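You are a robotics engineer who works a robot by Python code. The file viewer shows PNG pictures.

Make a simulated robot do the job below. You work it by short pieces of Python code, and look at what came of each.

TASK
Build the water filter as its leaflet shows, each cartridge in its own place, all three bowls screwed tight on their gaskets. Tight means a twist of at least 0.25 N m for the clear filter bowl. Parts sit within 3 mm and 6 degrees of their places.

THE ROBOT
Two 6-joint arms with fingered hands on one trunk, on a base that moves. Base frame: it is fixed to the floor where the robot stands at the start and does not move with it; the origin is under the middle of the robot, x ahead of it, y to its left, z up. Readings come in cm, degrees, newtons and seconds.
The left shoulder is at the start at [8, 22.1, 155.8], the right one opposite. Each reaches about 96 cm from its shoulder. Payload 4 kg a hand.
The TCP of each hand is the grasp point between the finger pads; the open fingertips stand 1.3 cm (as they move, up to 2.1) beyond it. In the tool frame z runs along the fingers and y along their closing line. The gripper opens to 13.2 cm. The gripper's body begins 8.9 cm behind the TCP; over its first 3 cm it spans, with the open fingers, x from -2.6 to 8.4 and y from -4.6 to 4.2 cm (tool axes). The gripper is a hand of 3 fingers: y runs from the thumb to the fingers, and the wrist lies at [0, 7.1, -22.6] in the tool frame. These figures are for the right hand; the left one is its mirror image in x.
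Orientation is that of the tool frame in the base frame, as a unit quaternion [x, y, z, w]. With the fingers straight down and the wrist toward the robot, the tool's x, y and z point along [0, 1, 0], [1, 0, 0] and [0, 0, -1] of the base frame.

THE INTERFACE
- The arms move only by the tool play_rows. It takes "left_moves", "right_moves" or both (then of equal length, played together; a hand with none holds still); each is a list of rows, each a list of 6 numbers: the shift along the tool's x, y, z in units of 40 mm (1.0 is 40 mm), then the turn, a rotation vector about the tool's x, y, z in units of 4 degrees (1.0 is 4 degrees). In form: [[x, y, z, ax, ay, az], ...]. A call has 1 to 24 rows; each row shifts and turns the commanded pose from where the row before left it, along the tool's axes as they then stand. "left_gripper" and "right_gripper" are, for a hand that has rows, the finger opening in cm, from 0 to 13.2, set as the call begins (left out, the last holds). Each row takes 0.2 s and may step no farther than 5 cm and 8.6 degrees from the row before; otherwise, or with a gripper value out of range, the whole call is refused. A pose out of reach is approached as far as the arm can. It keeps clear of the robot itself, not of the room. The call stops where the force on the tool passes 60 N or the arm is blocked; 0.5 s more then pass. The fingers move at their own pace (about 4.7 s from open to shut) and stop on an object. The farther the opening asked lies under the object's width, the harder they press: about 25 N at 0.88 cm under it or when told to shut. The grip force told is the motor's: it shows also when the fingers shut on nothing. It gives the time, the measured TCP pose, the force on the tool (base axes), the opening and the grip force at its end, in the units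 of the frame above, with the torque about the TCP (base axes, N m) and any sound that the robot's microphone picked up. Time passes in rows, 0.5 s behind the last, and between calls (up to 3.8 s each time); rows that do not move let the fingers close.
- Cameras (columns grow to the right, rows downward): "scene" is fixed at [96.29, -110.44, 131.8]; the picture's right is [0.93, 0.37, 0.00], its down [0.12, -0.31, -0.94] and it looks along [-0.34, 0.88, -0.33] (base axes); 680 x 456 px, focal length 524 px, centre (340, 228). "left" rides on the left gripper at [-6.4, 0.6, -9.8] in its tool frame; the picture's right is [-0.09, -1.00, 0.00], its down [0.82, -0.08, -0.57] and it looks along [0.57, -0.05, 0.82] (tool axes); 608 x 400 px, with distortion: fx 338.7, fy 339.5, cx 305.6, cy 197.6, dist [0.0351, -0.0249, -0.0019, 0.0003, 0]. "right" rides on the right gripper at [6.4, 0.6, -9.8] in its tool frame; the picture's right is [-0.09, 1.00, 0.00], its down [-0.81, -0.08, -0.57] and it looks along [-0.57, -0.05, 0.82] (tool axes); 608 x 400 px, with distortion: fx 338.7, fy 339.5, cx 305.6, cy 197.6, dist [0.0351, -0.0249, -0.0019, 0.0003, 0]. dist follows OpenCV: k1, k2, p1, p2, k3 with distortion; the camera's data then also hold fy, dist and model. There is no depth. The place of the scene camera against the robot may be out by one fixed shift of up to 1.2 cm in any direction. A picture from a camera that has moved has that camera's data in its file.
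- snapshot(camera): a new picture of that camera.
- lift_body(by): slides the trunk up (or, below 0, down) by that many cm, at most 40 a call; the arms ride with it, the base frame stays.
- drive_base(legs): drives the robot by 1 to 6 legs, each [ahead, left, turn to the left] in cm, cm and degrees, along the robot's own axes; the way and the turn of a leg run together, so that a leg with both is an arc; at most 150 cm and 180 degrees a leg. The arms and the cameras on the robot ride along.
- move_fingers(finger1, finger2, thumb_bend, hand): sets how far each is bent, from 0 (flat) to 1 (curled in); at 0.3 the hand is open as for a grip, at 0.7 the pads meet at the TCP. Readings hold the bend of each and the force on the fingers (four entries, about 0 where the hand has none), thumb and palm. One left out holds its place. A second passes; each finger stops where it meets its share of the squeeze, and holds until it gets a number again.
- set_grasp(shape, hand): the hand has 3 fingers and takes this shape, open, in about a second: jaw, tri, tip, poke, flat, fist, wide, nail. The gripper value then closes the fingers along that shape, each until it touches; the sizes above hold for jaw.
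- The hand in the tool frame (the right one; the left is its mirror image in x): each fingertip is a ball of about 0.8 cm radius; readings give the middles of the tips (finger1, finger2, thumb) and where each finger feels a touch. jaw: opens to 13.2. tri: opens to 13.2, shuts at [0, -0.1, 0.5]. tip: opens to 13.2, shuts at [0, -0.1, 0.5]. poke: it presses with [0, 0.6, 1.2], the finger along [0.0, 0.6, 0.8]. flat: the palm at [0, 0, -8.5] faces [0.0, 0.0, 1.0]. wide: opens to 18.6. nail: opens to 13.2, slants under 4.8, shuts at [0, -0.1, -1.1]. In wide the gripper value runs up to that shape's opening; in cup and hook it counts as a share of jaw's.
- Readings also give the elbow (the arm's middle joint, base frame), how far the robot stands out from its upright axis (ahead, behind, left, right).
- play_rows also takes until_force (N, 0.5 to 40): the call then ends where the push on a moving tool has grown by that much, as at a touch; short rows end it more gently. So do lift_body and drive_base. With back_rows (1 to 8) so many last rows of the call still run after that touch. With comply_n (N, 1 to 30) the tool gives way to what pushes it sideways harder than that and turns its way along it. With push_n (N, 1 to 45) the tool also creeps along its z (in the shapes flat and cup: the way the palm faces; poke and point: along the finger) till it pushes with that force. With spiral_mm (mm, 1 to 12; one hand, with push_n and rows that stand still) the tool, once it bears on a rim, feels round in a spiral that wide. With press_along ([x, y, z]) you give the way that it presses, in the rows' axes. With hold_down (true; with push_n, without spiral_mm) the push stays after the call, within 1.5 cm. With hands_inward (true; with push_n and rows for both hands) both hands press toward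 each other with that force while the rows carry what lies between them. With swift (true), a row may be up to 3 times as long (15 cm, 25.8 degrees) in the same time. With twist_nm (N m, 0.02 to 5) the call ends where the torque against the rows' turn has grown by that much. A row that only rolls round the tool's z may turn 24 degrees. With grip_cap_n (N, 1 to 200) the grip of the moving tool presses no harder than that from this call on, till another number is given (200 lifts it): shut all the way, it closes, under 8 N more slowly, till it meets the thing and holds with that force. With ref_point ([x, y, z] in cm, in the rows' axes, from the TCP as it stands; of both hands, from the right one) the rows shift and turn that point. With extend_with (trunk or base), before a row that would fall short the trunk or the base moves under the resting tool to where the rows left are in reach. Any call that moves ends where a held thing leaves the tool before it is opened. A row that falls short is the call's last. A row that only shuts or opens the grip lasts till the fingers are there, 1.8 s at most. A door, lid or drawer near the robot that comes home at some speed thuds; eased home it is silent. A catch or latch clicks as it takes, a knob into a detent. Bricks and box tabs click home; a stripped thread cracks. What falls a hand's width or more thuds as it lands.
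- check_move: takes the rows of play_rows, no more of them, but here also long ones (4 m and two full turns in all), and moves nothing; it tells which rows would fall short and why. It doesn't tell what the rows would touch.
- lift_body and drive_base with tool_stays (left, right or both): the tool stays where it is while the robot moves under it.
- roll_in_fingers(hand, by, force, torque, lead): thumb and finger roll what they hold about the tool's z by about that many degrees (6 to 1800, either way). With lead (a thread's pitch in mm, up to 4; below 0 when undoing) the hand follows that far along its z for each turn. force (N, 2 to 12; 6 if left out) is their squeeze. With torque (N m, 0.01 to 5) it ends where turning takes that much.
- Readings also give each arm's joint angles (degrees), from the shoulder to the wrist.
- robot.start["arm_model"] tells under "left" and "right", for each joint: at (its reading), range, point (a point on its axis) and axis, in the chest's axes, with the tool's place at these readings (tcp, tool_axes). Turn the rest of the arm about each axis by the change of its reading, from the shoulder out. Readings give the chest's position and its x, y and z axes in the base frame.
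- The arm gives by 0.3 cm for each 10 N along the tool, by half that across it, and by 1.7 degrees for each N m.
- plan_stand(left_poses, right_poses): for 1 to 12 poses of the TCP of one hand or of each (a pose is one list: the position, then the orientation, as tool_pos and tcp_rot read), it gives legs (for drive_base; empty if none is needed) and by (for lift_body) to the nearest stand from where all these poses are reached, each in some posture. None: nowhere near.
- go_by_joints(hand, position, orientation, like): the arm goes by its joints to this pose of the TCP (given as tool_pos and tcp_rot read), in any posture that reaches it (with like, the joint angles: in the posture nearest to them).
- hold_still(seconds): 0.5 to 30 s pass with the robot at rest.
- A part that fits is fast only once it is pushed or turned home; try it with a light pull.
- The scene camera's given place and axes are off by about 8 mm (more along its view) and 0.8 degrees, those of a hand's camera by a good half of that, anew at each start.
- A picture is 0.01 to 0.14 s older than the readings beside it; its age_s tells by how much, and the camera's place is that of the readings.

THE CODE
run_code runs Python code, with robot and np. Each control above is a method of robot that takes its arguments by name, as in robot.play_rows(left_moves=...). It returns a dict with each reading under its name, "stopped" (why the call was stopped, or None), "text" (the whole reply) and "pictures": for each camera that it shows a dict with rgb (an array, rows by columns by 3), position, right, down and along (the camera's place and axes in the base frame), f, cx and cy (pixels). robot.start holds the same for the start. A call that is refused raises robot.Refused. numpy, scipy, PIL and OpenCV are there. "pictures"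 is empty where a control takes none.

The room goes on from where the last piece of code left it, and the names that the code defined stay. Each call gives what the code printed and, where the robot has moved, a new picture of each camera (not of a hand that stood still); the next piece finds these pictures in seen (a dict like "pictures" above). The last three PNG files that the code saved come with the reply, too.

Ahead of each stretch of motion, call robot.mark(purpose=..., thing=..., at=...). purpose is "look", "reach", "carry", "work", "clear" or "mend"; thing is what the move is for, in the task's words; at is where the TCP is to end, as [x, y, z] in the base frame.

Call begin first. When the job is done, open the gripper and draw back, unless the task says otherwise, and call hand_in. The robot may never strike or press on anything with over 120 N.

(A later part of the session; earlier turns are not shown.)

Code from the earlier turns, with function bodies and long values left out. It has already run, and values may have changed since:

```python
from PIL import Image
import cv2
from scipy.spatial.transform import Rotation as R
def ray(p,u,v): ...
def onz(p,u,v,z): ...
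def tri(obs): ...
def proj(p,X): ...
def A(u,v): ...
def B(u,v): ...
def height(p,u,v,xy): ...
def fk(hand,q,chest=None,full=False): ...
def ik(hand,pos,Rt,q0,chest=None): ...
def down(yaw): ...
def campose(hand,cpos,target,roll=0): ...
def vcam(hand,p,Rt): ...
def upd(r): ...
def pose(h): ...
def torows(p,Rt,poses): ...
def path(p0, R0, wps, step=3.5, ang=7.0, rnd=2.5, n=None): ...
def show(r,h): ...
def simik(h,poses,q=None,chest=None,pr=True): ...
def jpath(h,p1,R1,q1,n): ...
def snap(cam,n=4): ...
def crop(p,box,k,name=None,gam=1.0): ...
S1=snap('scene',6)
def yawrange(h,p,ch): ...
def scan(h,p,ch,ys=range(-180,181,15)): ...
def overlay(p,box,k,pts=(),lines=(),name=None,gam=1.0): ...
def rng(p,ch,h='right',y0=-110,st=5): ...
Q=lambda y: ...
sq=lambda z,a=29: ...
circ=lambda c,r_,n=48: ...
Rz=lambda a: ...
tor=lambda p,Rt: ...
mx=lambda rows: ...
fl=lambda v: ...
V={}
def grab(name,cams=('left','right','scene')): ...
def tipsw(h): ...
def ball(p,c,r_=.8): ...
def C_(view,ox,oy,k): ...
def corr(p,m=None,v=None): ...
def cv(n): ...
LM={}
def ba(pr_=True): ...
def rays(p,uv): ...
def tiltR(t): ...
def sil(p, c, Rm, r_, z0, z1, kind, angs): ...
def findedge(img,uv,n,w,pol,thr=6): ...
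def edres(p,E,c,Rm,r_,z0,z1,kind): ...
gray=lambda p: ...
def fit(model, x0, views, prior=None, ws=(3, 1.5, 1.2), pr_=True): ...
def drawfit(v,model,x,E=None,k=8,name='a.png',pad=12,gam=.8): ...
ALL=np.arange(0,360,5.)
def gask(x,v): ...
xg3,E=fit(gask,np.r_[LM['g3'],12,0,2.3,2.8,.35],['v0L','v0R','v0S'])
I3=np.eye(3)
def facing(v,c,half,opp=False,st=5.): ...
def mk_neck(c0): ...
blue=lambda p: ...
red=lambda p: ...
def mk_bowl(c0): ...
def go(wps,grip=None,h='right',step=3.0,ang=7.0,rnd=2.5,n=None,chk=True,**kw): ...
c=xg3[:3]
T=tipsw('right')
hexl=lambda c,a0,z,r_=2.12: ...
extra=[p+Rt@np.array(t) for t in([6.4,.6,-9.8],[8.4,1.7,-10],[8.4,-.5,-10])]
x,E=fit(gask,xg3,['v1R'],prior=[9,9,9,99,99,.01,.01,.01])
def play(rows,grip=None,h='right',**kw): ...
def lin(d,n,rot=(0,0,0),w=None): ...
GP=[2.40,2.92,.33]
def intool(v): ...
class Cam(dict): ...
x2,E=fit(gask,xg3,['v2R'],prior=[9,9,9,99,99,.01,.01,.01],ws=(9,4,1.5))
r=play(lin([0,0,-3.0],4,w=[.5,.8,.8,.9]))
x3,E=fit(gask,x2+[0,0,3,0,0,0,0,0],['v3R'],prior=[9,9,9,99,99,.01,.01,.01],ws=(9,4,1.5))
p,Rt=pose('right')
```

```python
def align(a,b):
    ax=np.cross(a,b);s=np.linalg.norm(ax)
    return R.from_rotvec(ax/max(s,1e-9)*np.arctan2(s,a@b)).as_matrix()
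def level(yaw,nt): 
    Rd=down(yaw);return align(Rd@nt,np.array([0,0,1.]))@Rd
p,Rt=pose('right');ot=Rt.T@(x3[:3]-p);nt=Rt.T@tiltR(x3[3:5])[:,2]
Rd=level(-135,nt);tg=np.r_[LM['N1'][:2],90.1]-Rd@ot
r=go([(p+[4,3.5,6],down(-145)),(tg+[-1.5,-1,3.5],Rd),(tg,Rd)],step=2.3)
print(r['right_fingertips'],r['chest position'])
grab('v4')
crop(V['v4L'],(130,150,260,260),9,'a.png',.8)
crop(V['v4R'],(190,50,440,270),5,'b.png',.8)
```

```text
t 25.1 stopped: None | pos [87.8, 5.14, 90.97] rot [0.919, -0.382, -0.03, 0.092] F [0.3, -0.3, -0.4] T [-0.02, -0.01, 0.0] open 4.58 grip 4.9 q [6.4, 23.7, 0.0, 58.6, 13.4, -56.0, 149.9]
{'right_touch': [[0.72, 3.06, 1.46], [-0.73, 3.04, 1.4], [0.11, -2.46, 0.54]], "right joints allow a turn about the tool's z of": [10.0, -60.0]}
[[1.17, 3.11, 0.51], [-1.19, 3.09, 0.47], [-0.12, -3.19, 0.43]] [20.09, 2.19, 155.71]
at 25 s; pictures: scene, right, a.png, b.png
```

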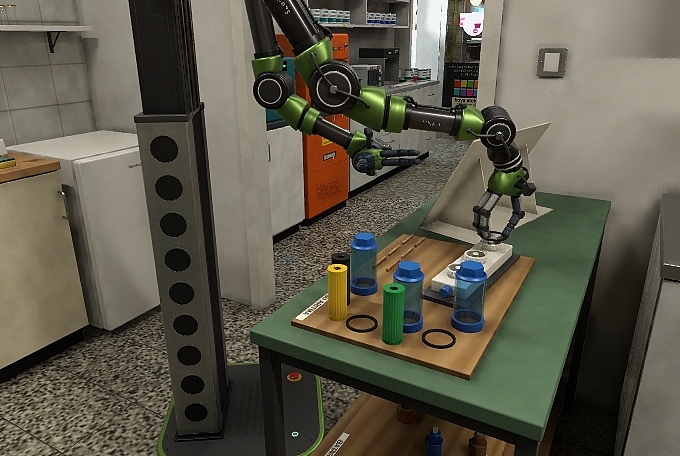

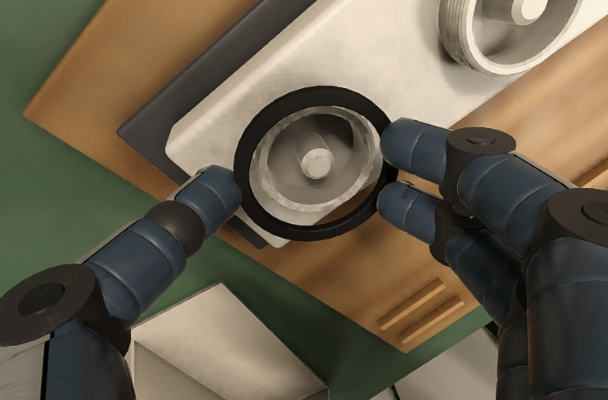

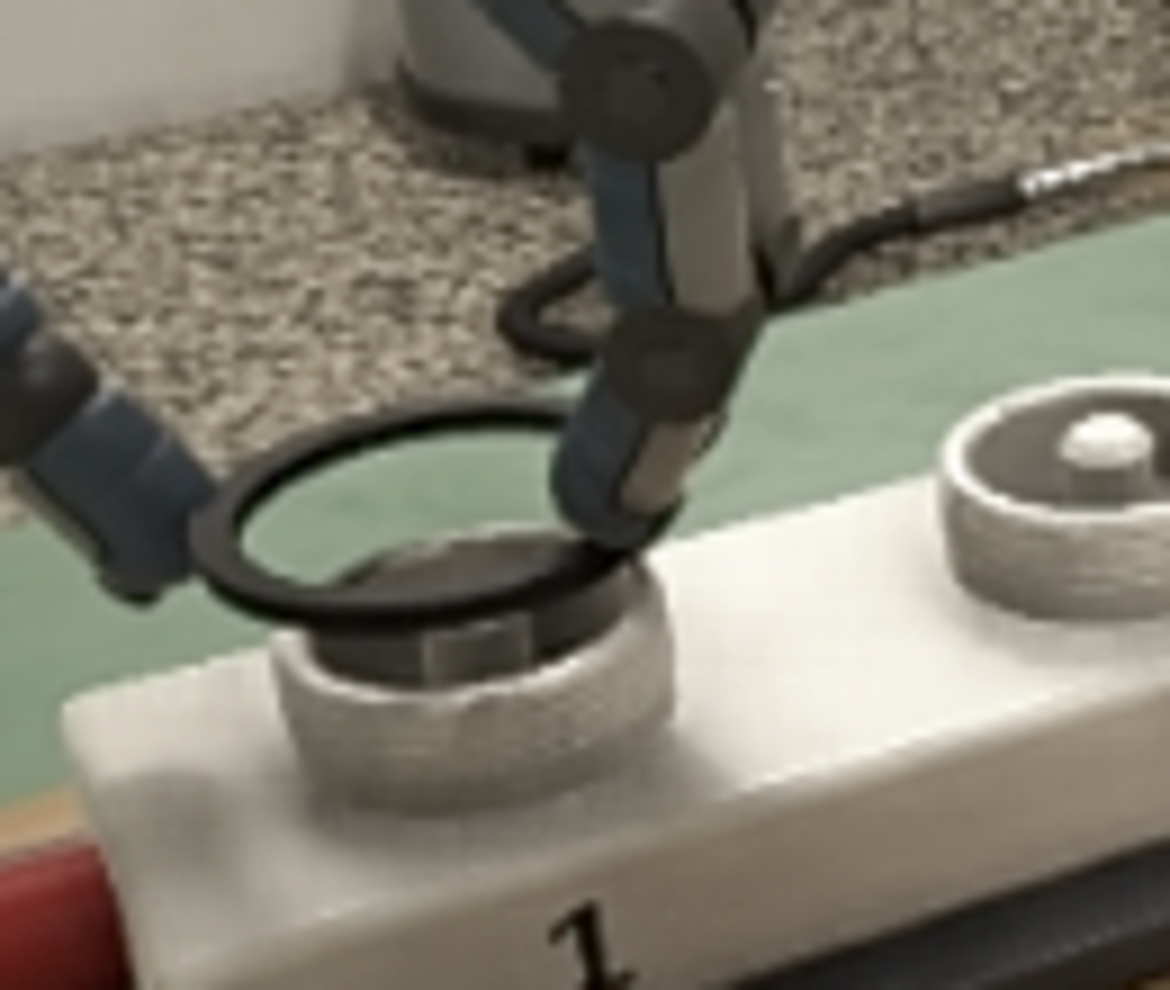

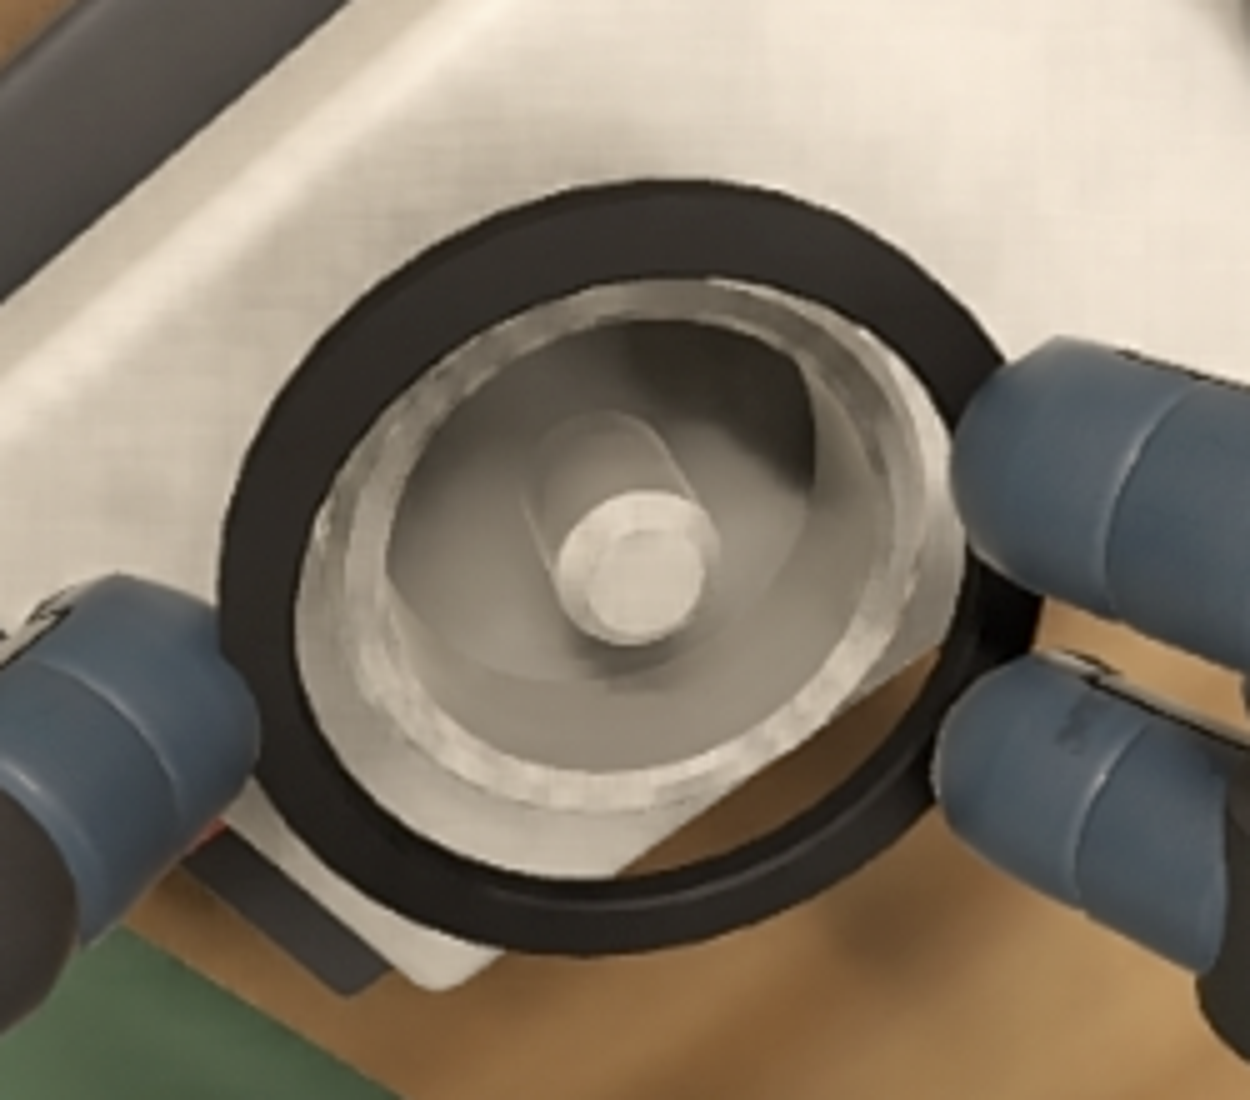

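```python
def shift(v,ref,box):
    g=lambda n:cv2.GaussianBlur(V[n]['rgb'].astype(np.float32).mean(2),(0,0),.8)-cv2.GaussianBlur(V[n]['rgb'].astype(np.float32).mean(2),(0,0),3)
    a=g(ref)[box[1]:box[3],box[0]:box[2]];b=g(v)[box[1]:box[3],box[0]:box[2]]
    cc,W=cv2.findTransformECC(a,b,np.eye(2,3,dtype=np.float32),cv2.MOTION_TRANSLATION,(3,60,1e-5),None,1)
    return W[:,2],cc
def leftcam(v,box=(120,245,260,305)):
    s,cc=shift(v,'v0L',box);d=Cam(cv('v0L'));d['rgb']=V[v]['rgb'];d['cx']+=s[0];d['cy']+=s[1];print('left shift',s,round(cc,2));return d
def scenecam(v): return Cam(cv(v))
def anchored(v,X,u,w):
    d=Cam(cv(v));o,dr=ray(d,u,w);e=X-o;e-=dr*(e@dr);d['position']=o+e;print('anchor shift',e);return d
cL=leftcam('v4L');cR=anchored('v4R',LM['N1'],190+646/5-.5,50+581/5-.5)
x0=np.r_[LM['N1'][:2],90.1,0,0,GP];PG=[9,9,9,99,99,.01,.01,.01]
for vs in([cL],[cR],[cL,cR]):
    x4,E=fit(gask,x0,vs,prior=PG,ws=(7,3,1.5) if vs==[cR] else (3,1.5,1.2));x0=x4.copy()
print('offset',x4[:3]-LM['N1'])
overlay(cR,(190,0,608,270),4,[LM['N1'],LM['N2']],[circ(np.r_[LM[n][:2],z],r_) for n in('N1','N2') for z,r_ in((88.8,1.95),(88.8,2.25),(87.15,2.3),(88.75,.6))],'a.png')
```

```text
left shift [-1.13  0.5 ] 0.89
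anchor shift [ 0.2  -0.01 -0.11]
fit [87.61  4.79 90.16 -0.21 -0.38  2.4   2.92  0.33] n 103 med 0.09
fit [87.84  4.65 90.21  0.52  0.45  2.41  2.92  0.33] n 135 med 0.11
fit [87.77  4.69 90.07  0.3   0.28  2.44  2.96  0.33] n 228 med 0.16
offset [ 0.43 -0.08  1.11]
at 25 s; pictures: a.png
```

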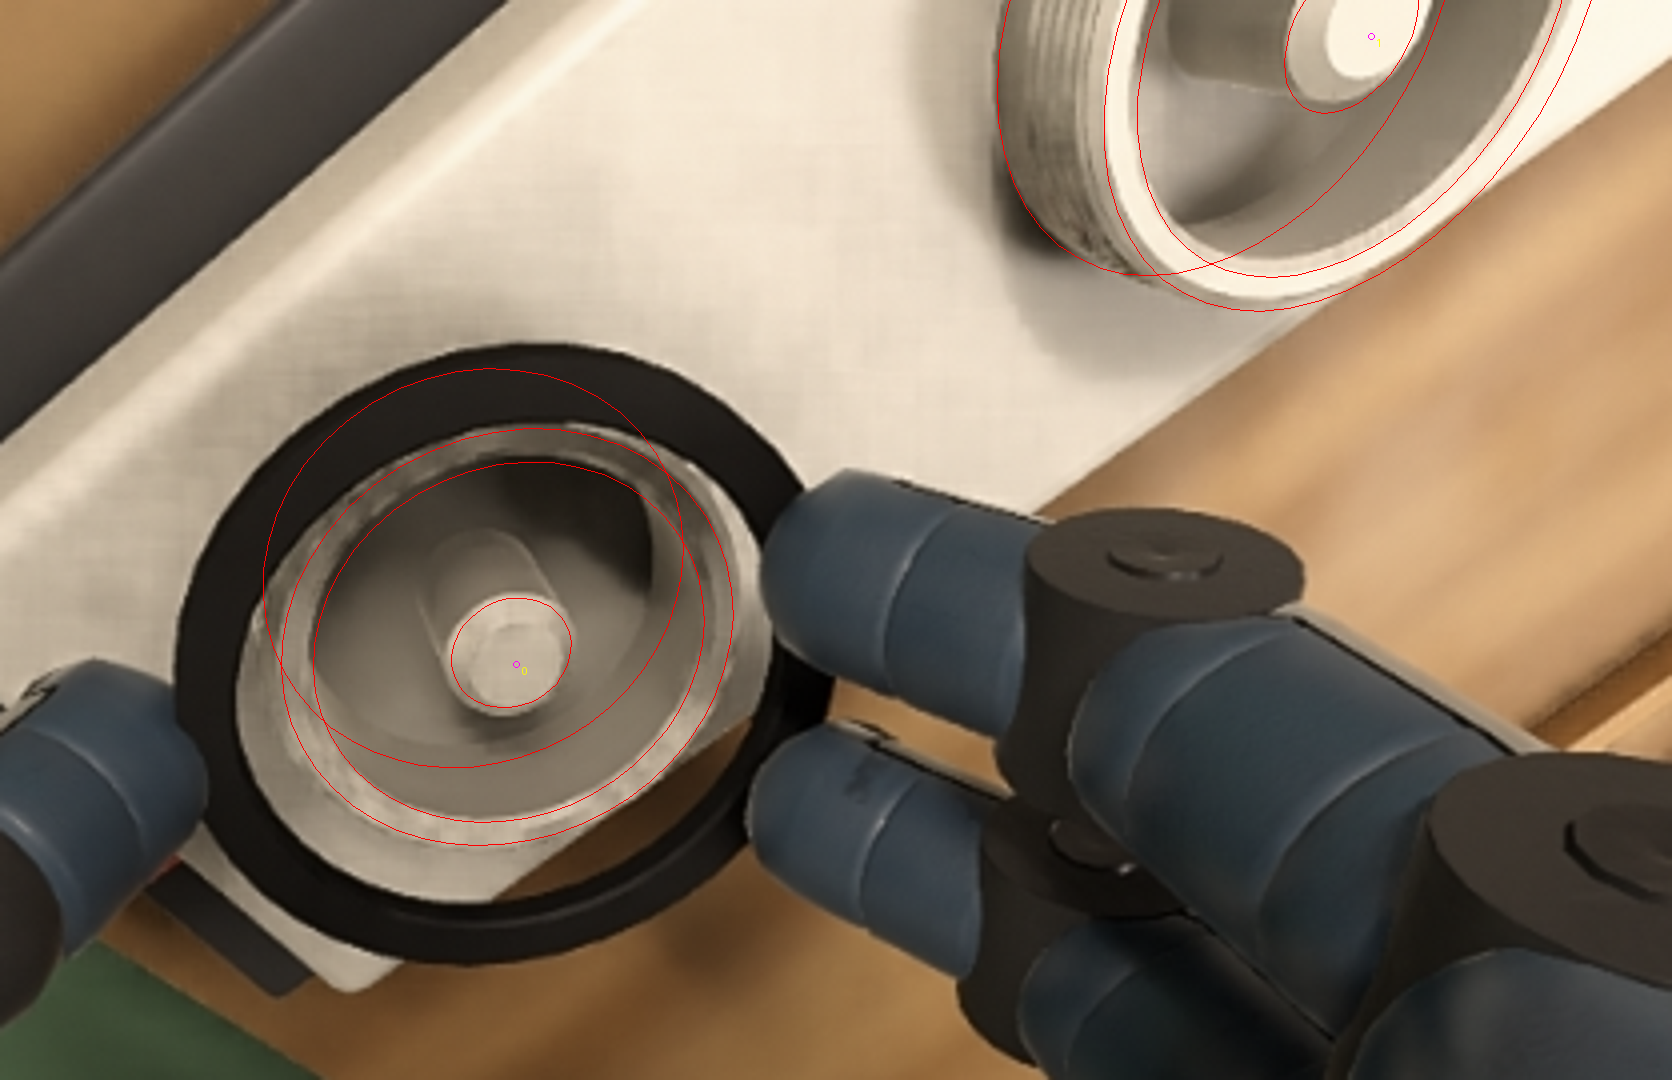

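```python
def neckpos(h,i):
    return np.array([h[0],h[1],h[2]])+(1-i)*h[4]*np.array([np.cos(np.radians(h[3])),np.sin(np.radians(h[3])),0])
def headm(x,v):
    return [(neckpos(x,i),I3,x[5],0,0,'in',ALL if not(v=='v0S' and i==2) else np.arange(120,280,5.),1,gray) for i in range(3)]
H0=np.r_[LM['N2'][:2],88.8,75.1,8.8,1.95]
H,E=fit(headm,H0,['v0L','v0S'],ws=(1.5,1))
drawfit('v0L',headm,H,E,8,'a.png')
for b in[(120,245,260,305),(225,170,360,235),(150,90,300,180),(270,290,430,400)]: print(shift('v4L','v0L',b))
def headR(x,v): return [(neckpos(x,i),I3,x[5],0,0,'in',np.arange(0,360,3.),1,gray) for i in range(2)]
import functools
_fe=findedge
findedge=lambda img,uv,n,w,pol:_fe(img,uv,n,w,pol,2.5)
HR,E=fit(headR,H,['v4R'],prior=[9,9,9,9,.001,9],ws=(7,3,1.5))
drawfit('v4R',headR,HR,E,8,'b.png')
xr,E=fit(gask,x4,['v4R'],prior=[9,9,9,99,99,9,.001,9],ws=(7,3,1.5));print('R: ring-neck',xr[:3]-neckpos(HR,0))
HL,E=fit(headm,H,['v4L'],prior=[9,9,9,.001,.001,.001],ws=(2,1.2,1))
xl,E=fit(gask,x4,['v4L'],prior=[9,9,9,99,99,9,.001,9]);print('L: ring-neck',xl[:3]-neckpos(HL,0))
xs,E=fit(gask,x4,['v4S'],prior=[9,9,9,.01,.01,.01,.001,.01],ws=(1.5,1));print('S: ring-neck',xs[:3]-neckpos(H,0))
def fuse(items):
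    A_=np.zeros((3,3));b=np.zeros(3)
    for off,d,sl,sd in items:
        d=d/np.linalg.norm(d);W=(I3-np.outer(d,d))/sl**2+np.outer(d,d)/sd**2;A_+=W;b+=W@off
    return np.linalg.solve(A_,b)
N=neckpos(H,0)
print(fuse([(xr[:3]-neckpos(HR,0),N-cv('v4R')['position'],.03,.2),(xl[:3]-neckpos(HL,0),N-cv('v4L')['position'],.04,.4),(xs[:3]-N,N-cv('v4S')['position'],.08,9)]))
```

```text
fit [85.07 -3.71 88.78 75.52  8.83  1.93] n 390 med 0.2
(array([-1.13,  0.5 ], dtype=float32), 0.8856996627419537)
(array([-0.9 ,  0.44], dtype=float32), 0.9544045667134231)
(array([-0.05,  0.18], dtype=float32), 0.6685529447480764)
(array([-1.57,  0.3 ], dtype=float32), 0.9459638116332628)
fit [85.04 -3.79 88.9  75.81  8.83  1.96] n 172 med 0.11
fit [87.56  4.71 90.15  0.48  0.45  2.45  2.96  0.36] n 136 med 0.08
R: ring-neck [ 0.35 -0.06  1.25]
fit [84.85 -3.78 88.92 75.52  8.83  1.93] n 209 med 0.19
fit [87.75  4.54 90.05  0.15 -1.44  2.36  2.96  0.11] n 117 med 0.21
L: ring-neck [ 0.69 -0.22  1.13]
fit [87.69  5.37 90.04  0.3   0.28  2.44  2.96  0.33] n 126 med 0.16
S: ring-neck [0.42 0.52 1.26]
[ 0.4  -0.08  1.34]
at 25 s; pictures: a.png, b.png
```

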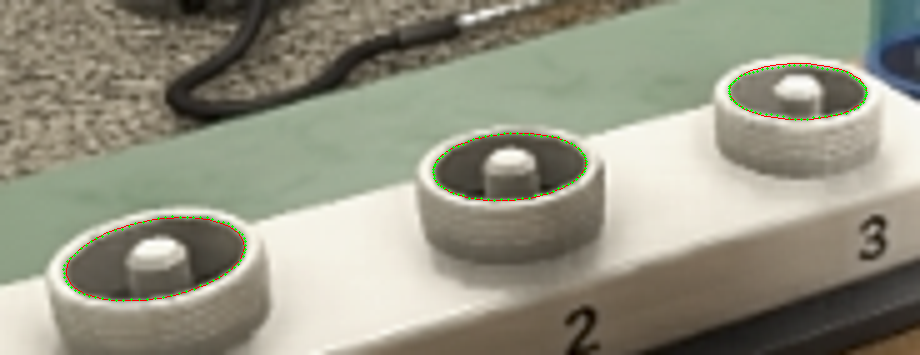

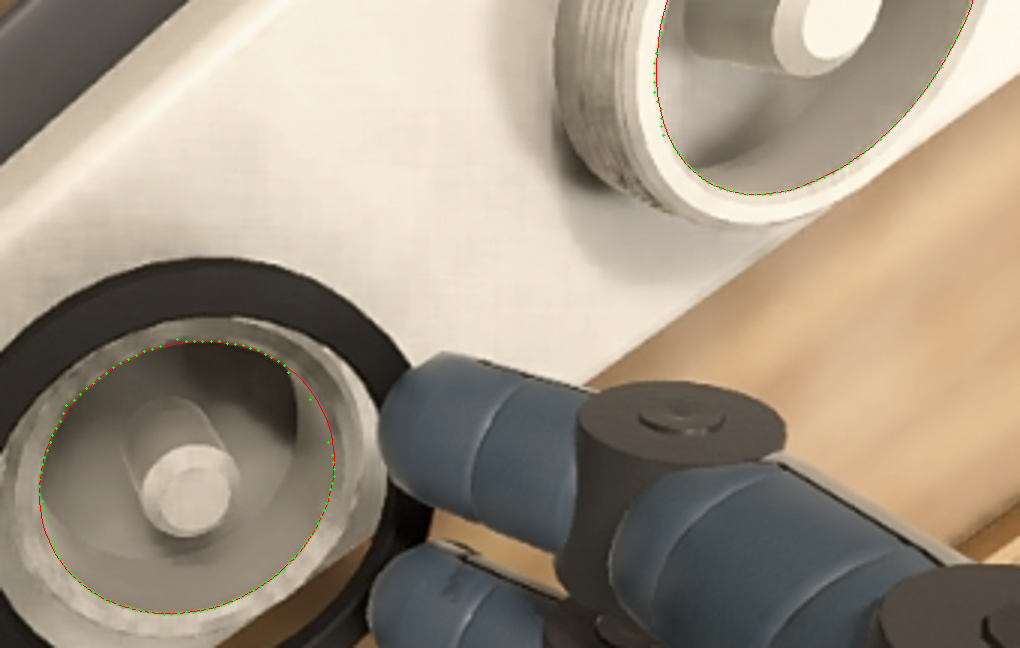

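```python
GP=[2.43,2.95,.35]
def wrows(steps,h='right'):
    Rt=pose(h)[1];return [np.r_[Rt.T@np.array(s,float)/4,0,0,0] for s in steps]
r=play(wrows([[-.25,.05,-.25],[-.14,.02,-.35],[0,0,-.35],[0,0,-.25],[0,0,-.2],[0,0,-.2]]),until_force=2)
grab('v5')
crop(V['v5L'],(130,160,260,260),9,'a.png',.8)
crop(V['v5R'],(190,50,440,270),4,'b.png',.8)
```

```text
t 26.9 stopped: stopped in row 6 (right hand): the force on the tool changed by as much as was asked; the commanded pose now lies on the row's line, as far along as the tool got | pos [87.61, 5.22, 89.8] rot [0.919, -0.382, -0.029, 0.092] F [-0.3, -0.4, 0.4] T [0.01, 0.0, 0.0] open 4.58 grip 4.9 q [6.1, 23.7, 0.0, 56.3, 13.5, -53.7, 149.6]
tips [[1.17, 3.11, 0.51], [-1.19, 3.09, 0.47], [0.03, -3.12, 0.45]] ff [3.3, 2.8, 0.0, 0.0, 4.6, 0.0] {'right_touch': [[0.76, 3.2, 1.43], [-0.64, 3.07, 1.4], [0.06, -2.51, 0.5]], "right joints allow a turn about the tool's z of": [10.0, -60.0], 'stopped in row 6 (right hand)': "the force on the tool changed by as much as was asked; the commanded pose now lies on the row's line, as far along as the tool got"}
at 27 s; pictures: scene, right, a.png, b.png
```

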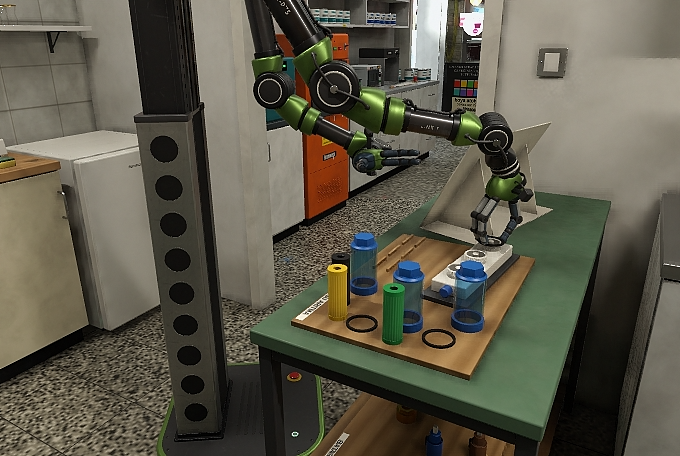

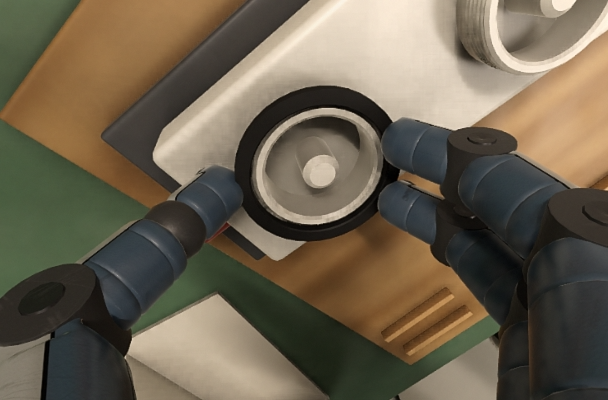

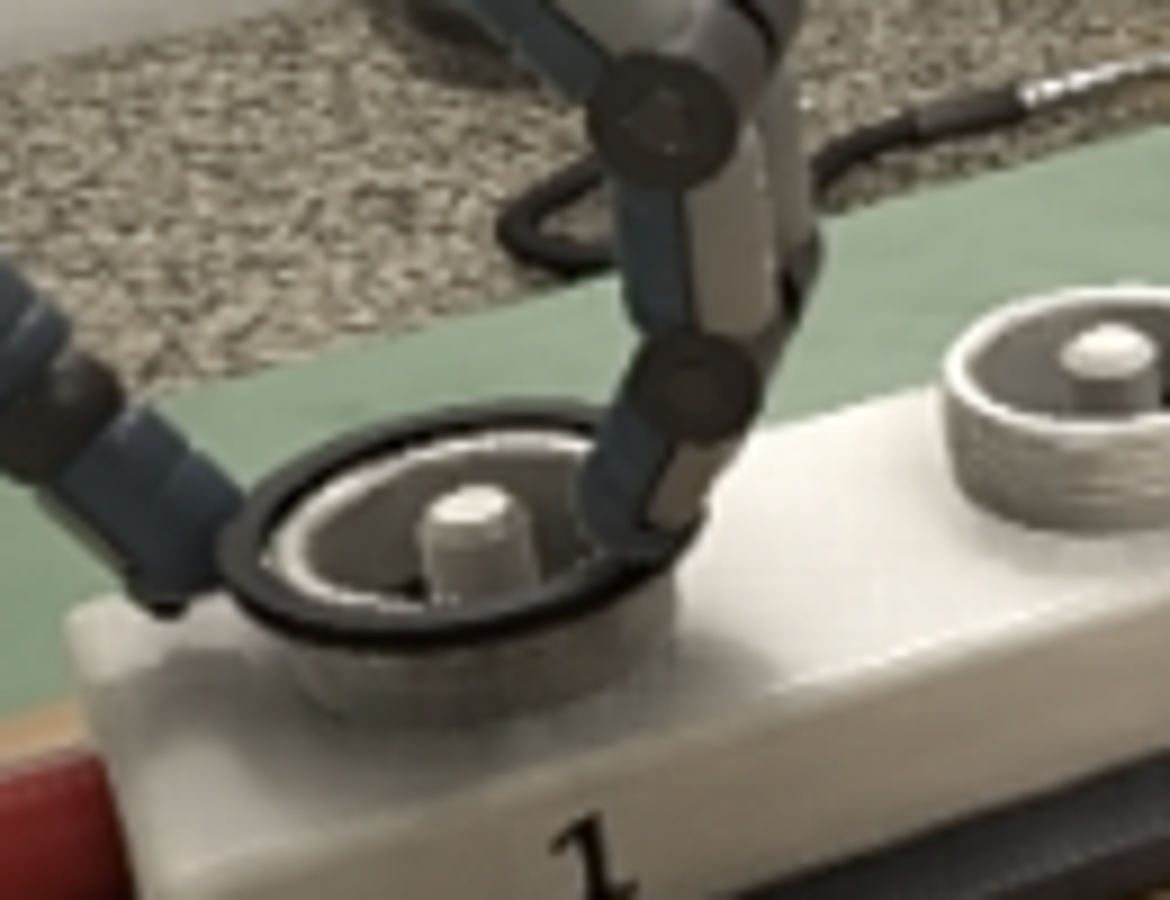

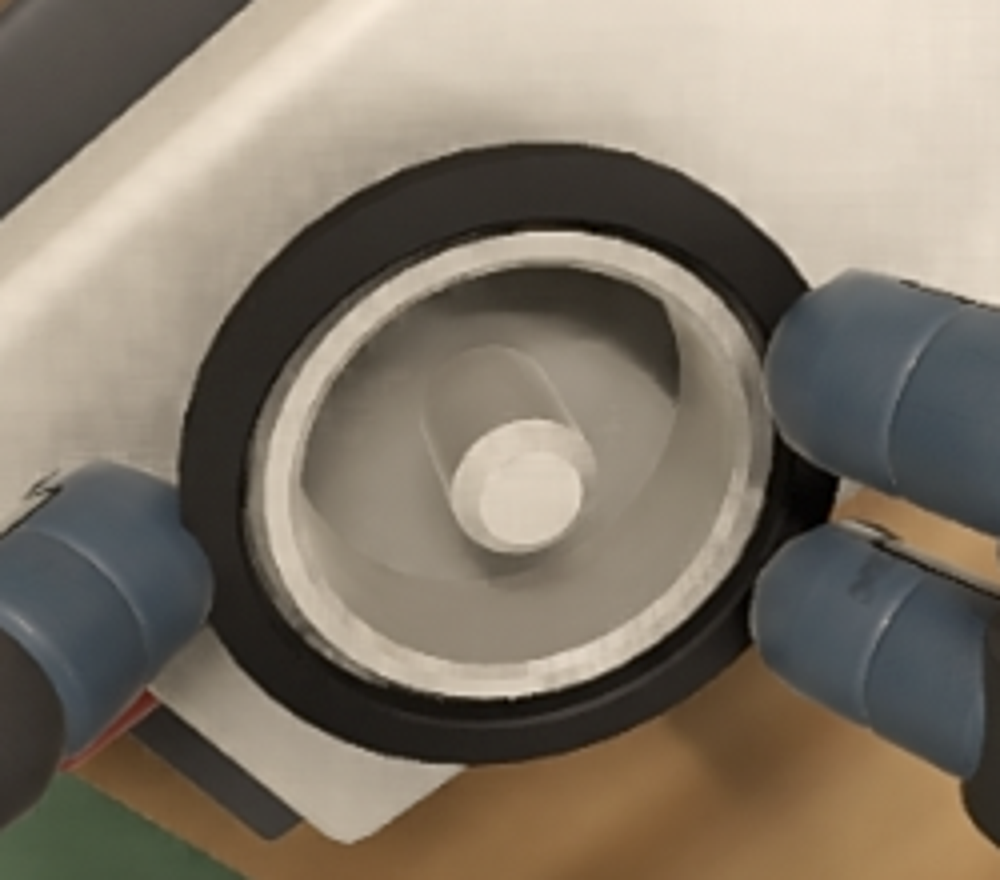

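```python
def ringoff(v,i,xg,ws=(7,3,1.5),others=(0,1),draw=True):
    def hm(x,vv): return [(neckpos(x,j),I3,x[5],0,0,'in',np.arange(0,360,3.),1,gray) for j in others]
    HR,E=fit(hm,np.r_[H[:5],1.96],[v+'R'],prior=[9,9,9,.5,.001,.001],ws=(7,3,1.5))
    xr,E2=fit(gask,np.r_[xg[:5],2.45,2.96,.36],[v+'R'],prior=[9,9,9,99,99,.01,.001,.01],ws=ws);oR=xr[:3]-neckpos(HR,i)
    if draw: drawfit(v+'R',lambda x,vv:hm(HR,vv)+gask(xr,vv),None,{v+'R':E[v+'R']+E2[v+'R']},4,'c.png')
    cL=leftcam(v+'L',(225,170,360,235) if i==0 else (120,200,215,305))
    xl,E=fit(gask,np.r_[xr[:5],GP],[cL],prior=[9,9,9,1,1,.001,.001,.001]);oL=xl[:3]-neckpos(H,i)
    N=neckpos(H,i);o=fuse([(oR,N-cv(v+'R')['position'],.03,.12),(oL,N-cL['position'],.05,.6)])
    print('R',oR,'L',oL,'fused',o,'tilt',xr[3:5]);return o,xr
o,xr=ringoff('v5',0,np.r_[87.3,4.75,89.0,0,0])
```

```text
fit [85.14 -3.82 88.79 75.63  8.83  1.95] n 169 med 0.12
fit [87.33  4.73 88.92  1.22  1.01  2.27  2.96  0.13] n 130 med 0.18
left shift [-0.65  0.5 ] 0.95
fit [87.71  4.68 88.61 -0.95 -1.03  2.43  2.95  0.35] n 110 med 0.28
R [-0.    0.    0.12] L [ 0.44 -0.16 -0.17] fused [-0.01  0.02  0.09] tilt [1.22 1.01]
at 27 s; pictures: c.png
```

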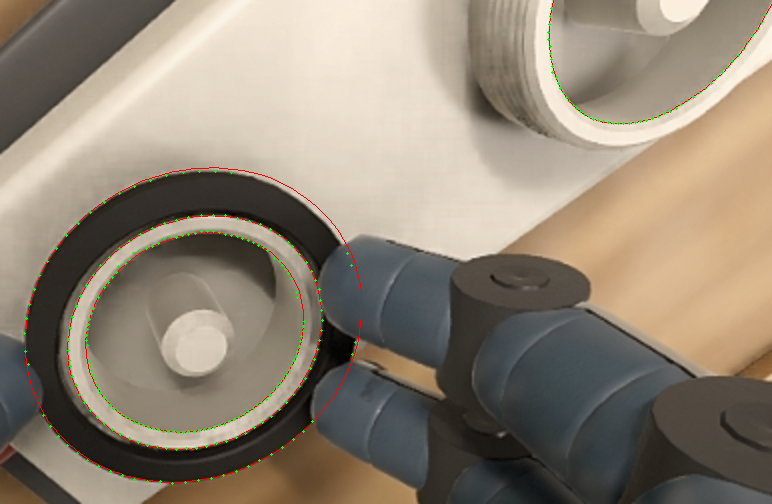

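```python
def CM(v): p=cv(v);return p['position'],np.array([p['right'],p['down'],p['along']]).T
def carry(X,v0,v1):
    a,A_=CM(v0);b,B_=CM(v1);return b+B_@np.linalg.solve(A_,np.array(X)-a)
x4r,_=fit(gask,x4,['v4R'],prior=[9,9,9,99,99,9,.001,9],ws=(7,3,1.5))
def headfit(v,others=(0,1),ws=(7,3,1.5),name=None):
    def hm(x,vv): return [(neckpos(x,j),I3,1.96,0,0,'in',np.arange(0,360,3.),1,gray) for j in others]
    hm2=lambda x,vv:hm(np.r_[x,H[4]],vv)
    x,E=fit(hm2,H[:4],[v],prior=[9,9,9,.3],ws=ws)
    if name: drawfit(v,hm2,x,E,4,name)
    return np.r_[x,H[4]]
H5=headfit('v5R');print(carry(x4r[:3],'v4R','v5R')-neckpos(H5,0))
print(shift('v5R','v4R',(280,80,340,100)))
```

```text
fit [87.56  4.71 90.15  0.48  0.45  2.45  2.96  0.36] n 136 med 0.08
fit [85.15 -3.83 88.79 75.66] n 166 med 0.16
[-0.03  0.13 -0.06]
(array([ 1.3 , -0.14], dtype=float32), 0.9923631559167951)
at 27 s; pictures: none, as the robot has not moved
```

```python
r=play(wrows([[.03,-.07,-.08],[0,0,-.1],[0,0,-.1]]),until_force=4)
robot.mark(purpose='clear',thing='gasket',at=fl(pose('right')[0]+[0,0,4]))
r=play(list(np.zeros((4,6)))+wrows([[0,0,.6],[0,0,1.2],[0,0,1.4],[0,0,1.0]]),grip=7.2)
grab('v6')
crop(V['v6L'],(130,160,260,260),9,'a.png',.8)
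```

```text
t 27.8 stopped: None | pos [87.47, 5.32, 89.55] rot [0.919, -0.382, -0.029, 0.092] F [0.2, -2.7, 1.1] T [-0.04, 0.01, -0.01] open 4.58 grip 5.4 q [6.0, 23.9, 0.0, 55.7, 13.5, -53.2, 149.6]
tips [[1.23, 3.2, 0.55], [-1.19, 3.09, 0.47], [0.03, -3.12, 0.45]] ff [3.6, 2.7, 0.0, 0.0, 4.3, 0.0] {'right_touch': [[0.83, 3.07, 1.44], [-0.67, 3.14, 1.39], [0.11, -2.39, 0.55]], "right joints allow a turn about the tool's z of": [10.0, -60.0]}
t 30.5 stopped: None | pos [87.41, 5.01, 93.56] rot [0.919, -0.382, -0.029, 0.091] F [0.0, 0.3, -1.7] T [0.01, 0.0, 0.02] open 7.17 grip 0.0 q [6.2, 21.7, 0.0, 66.1, 12.5, -61.1, 151.5]
tips [[1.25, 4.49, 0.48], [-1.2, 4.3, 0.53], [-0.01, -4.51, 0.41]] ff [0.0, 0.0, 0.1, 0.0, 0.1, 0.0] {"right joints allow a turn about the tool's z of": [10.0, -80.0]}
at 31 s; pictures: scene, right, a.png
```

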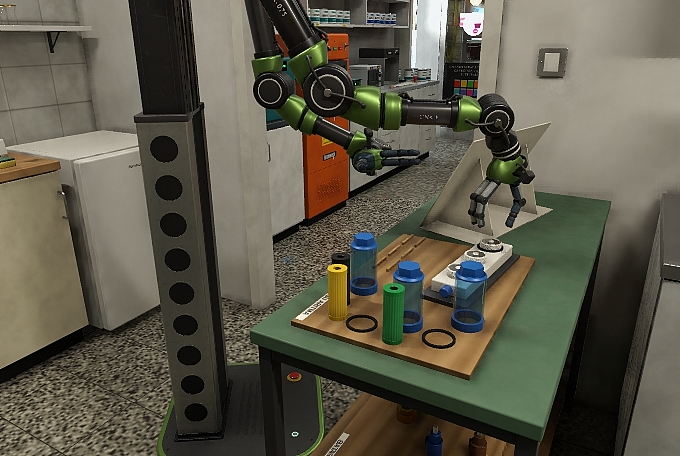

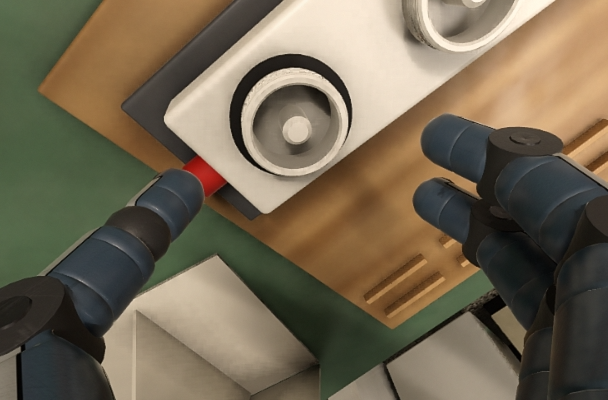

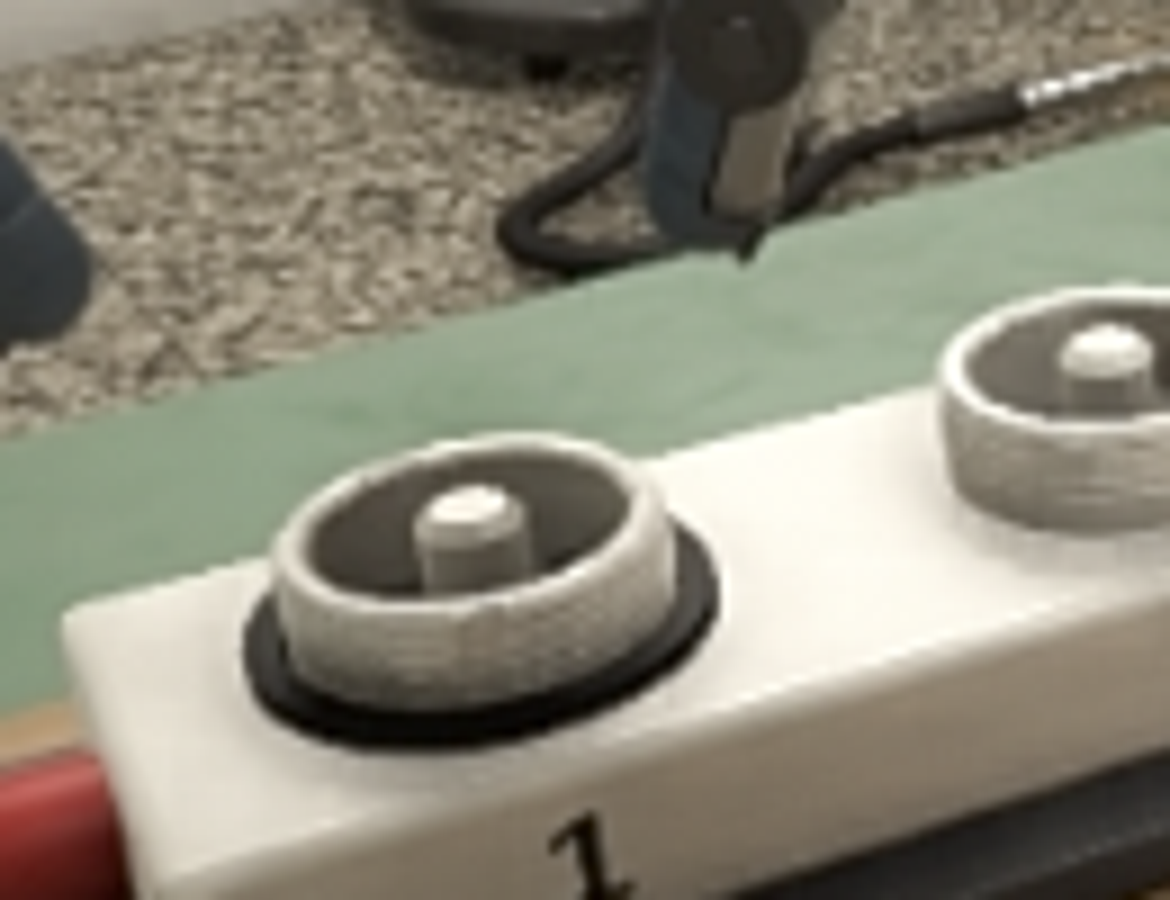

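```python
cL=leftcam('v6L',(225,170,360,235))
def gout(x,v): return [(x[:3],tiltR(x[3:5]),2.95,-.18,.18,'out',facing(v,x[:3]*0+neckpos(H,0),115),1,gray)]
x,E=fit(gout,np.r_[neckpos(H,0)[:2],87.35,0,0],[cL,'v6R','v6S']);print(x[:3]-neckpos(H,0))
def toolcam(p,tp,Rt):
    d=Cam(p);d.update(position=Rt.T@(p['position']-tp),right=Rt.T@p['right'],down=Rt.T@p['down'],along=Rt.T@p['along']);return d
S1['cam']='scene'
tS=toolcam(corr(S1),np.array(robot.start['right_tool_pos']),R.from_quat(robot.start['right_tcp_rot']).as_matrix())
tL=toolcam(cv('v1L'),*V['v1R']['tool']);tS1=toolcam(cv('v1S'),*V['v1R']['tool'])
for a,b in[((750,617),(152,660)),((712,810),(172,753)),((641,616),(122,643))]:
    print(tri([(tL,320+a[0]/5-.5,a[1]/5-.5),(tS,b[0]/5-.5,100+b[1]/5-.5)]))
def boxl(lo,hi):
    L=[]
    for z in(lo[2],hi[2]): L.append([[lo[0],lo[1],z],[hi[0],lo[1],z],[hi[0],hi[1],z],[lo[0],hi[1],z],[lo[0],lo[1],z]])
    return L
tP=toolcam(cv('preS'),*V['preR']['tool']);tS0=toolcam(cv('v0S'),*V['v0R']['tool'])
ims=[]
for t in(tS,tP,tS0):
    u,v=proj(t,[0,0,-9])[0];s=int(9*524/np.linalg.norm(t['position']));
    ims.append(overlay(t,(int(u-s),int(v-s),int(u+s),int(v+s)),8,[],boxl([-2.6,-4.6,-11.9],[2.6,4.2,-8.9]),gam=.7).resize((600,600)))
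Image.fromarray(np.hstack([np.array(i) for i in ims])).save('a.png')
Image.fromarray(V['preL']['rgb']).save('b.png')
```

```text
left shift [-0.98  0.52] 0.96
fit [87.25  4.84 87.48 -1.65 -0.7 ] n 114 med 0.16
[-0.02 -0.   -1.3 ]
(array([ -5.36,   0.71, -13.47]), [0.13093492658195469, 0.130934926581956])
(array([ -5.4 ,   0.76, -10.66]), [0.0921655597099497, 0.09216555970994976])
(array([ -5.12,  -0.71, -13.53]), [0.035427915326227445, 0.03542791532622227])
at 31 s; pictures: a.png, b.png
```

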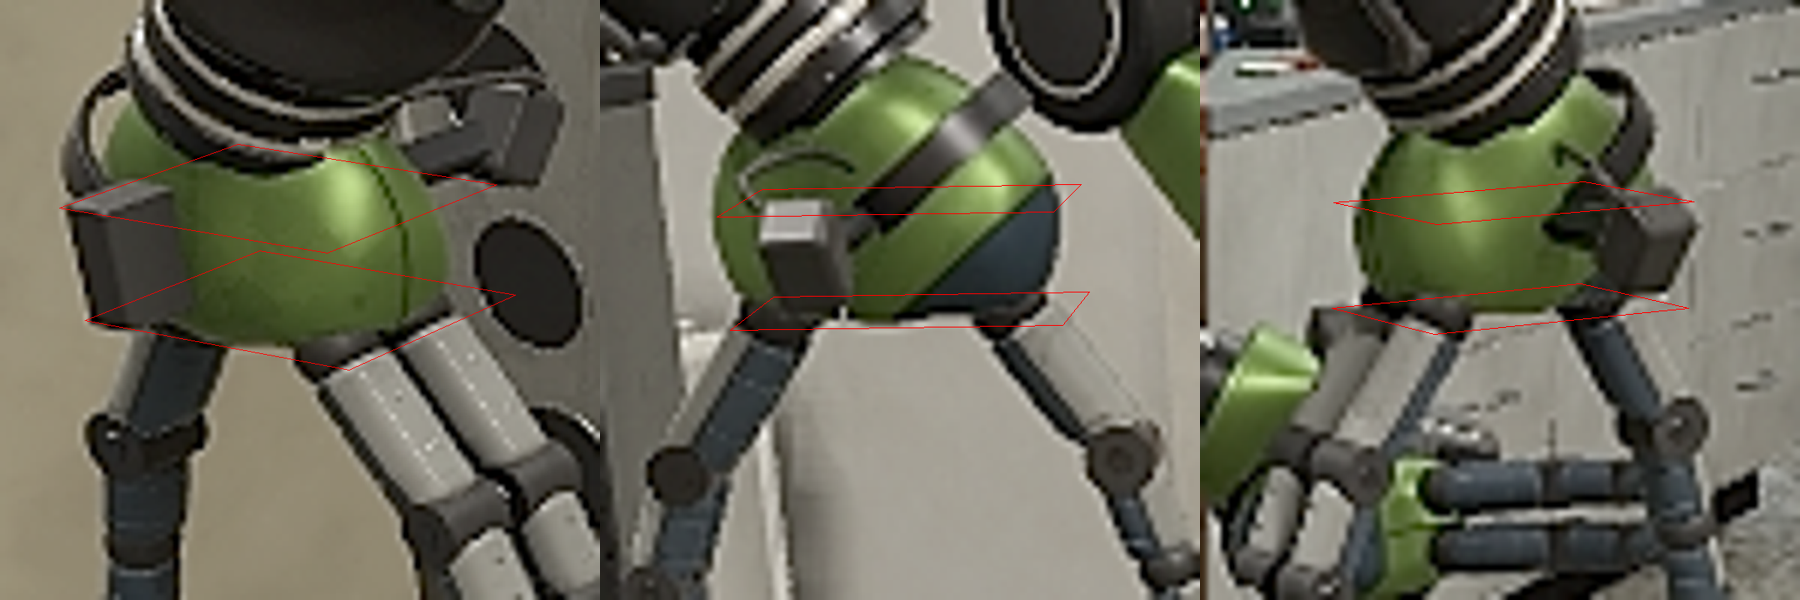

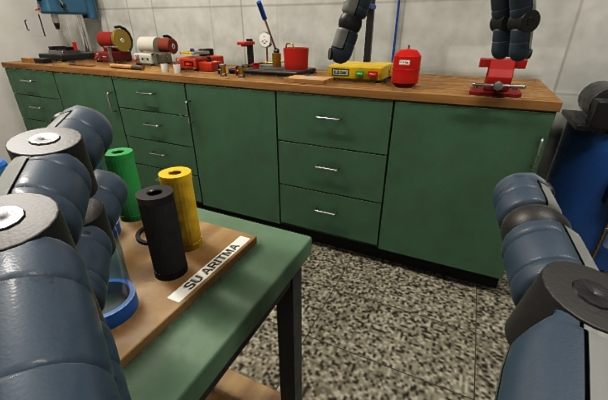

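```python
G2=np.array([83.02,-31.34,83.29]);G1=np.array([68.78,-31.27,83.29])
p,Rt=pose('right')
wp=[([86.5,-8,99.5],down(-115)),([84.2,-27,99.5],down(-88)),([83.3,-32.3,96.5],down(-82))]
ps=path(p,Rt,[(np.array(a,float),b) for a,b in wp]);ps+=[(np.r_[G2[:2],z],down(y)) for z,y in((93,-76),(90,-73),(86,-73),(84,-73),(82.7,-73))]
print(robot.check_move(right_moves=torows(p,Rt,ps))['text'],len(ps))
robot.mark(purpose='reach',thing='gasket',at=fl(G2))
r=upd(robot.set_grasp(shape='nail',hand='right'));print(r['right_fingertips'])
r=go(wp,grip=6.2);print(r['right_fingertips'],r['right_bend'])
grab('v7')
crop(V['v7L'],(320,20,450,150),8,'a.png',.7)
crop(V['v7S'],(380,170,510,300),8,'b.png',.7)
```

```text
right hand would fall short: row 17, 18 (row 17: the arm is stretched; short by 0.6 cm and 0.0 degrees; the last pose is in reach with the trunk moved by -5.0 cm; with extend_with the robot looks for a place from which the rows are in reach)
right fingertips at the last pose, as now bent (base frame): [[85.5, -35.1, 82.6], [83.1, -35.7, 82.6], [81.7, -26.9, 82.6]] 18
[[1.25, 7.35, 0.47], [-1.24, 7.18, 0.64], [0.02, -7.3, 0.54]]
t 35.7 stopped: None | pos [83.55, -32.16, 96.85] rot [0.998, 0.07, 0.003, 0.001] F [0.1, 0.5, 0.2] T [-0.02, 0.02, 0.01] open 6.2 grip 0.1 q [53.9, 25.2, 0.0, 64.6, 34.1, -111.4, 60.8]
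{"right joints allow a turn about the tool's z of": [110.0, -10.0]}
[[1.24, 3.95, -0.12], [-1.21, 3.9, -0.15], [-0.05, -3.99, -0.29]] [0.52, 0.52, 0.48]
at 36 s; pictures: scene, right, a.png, b.png
```

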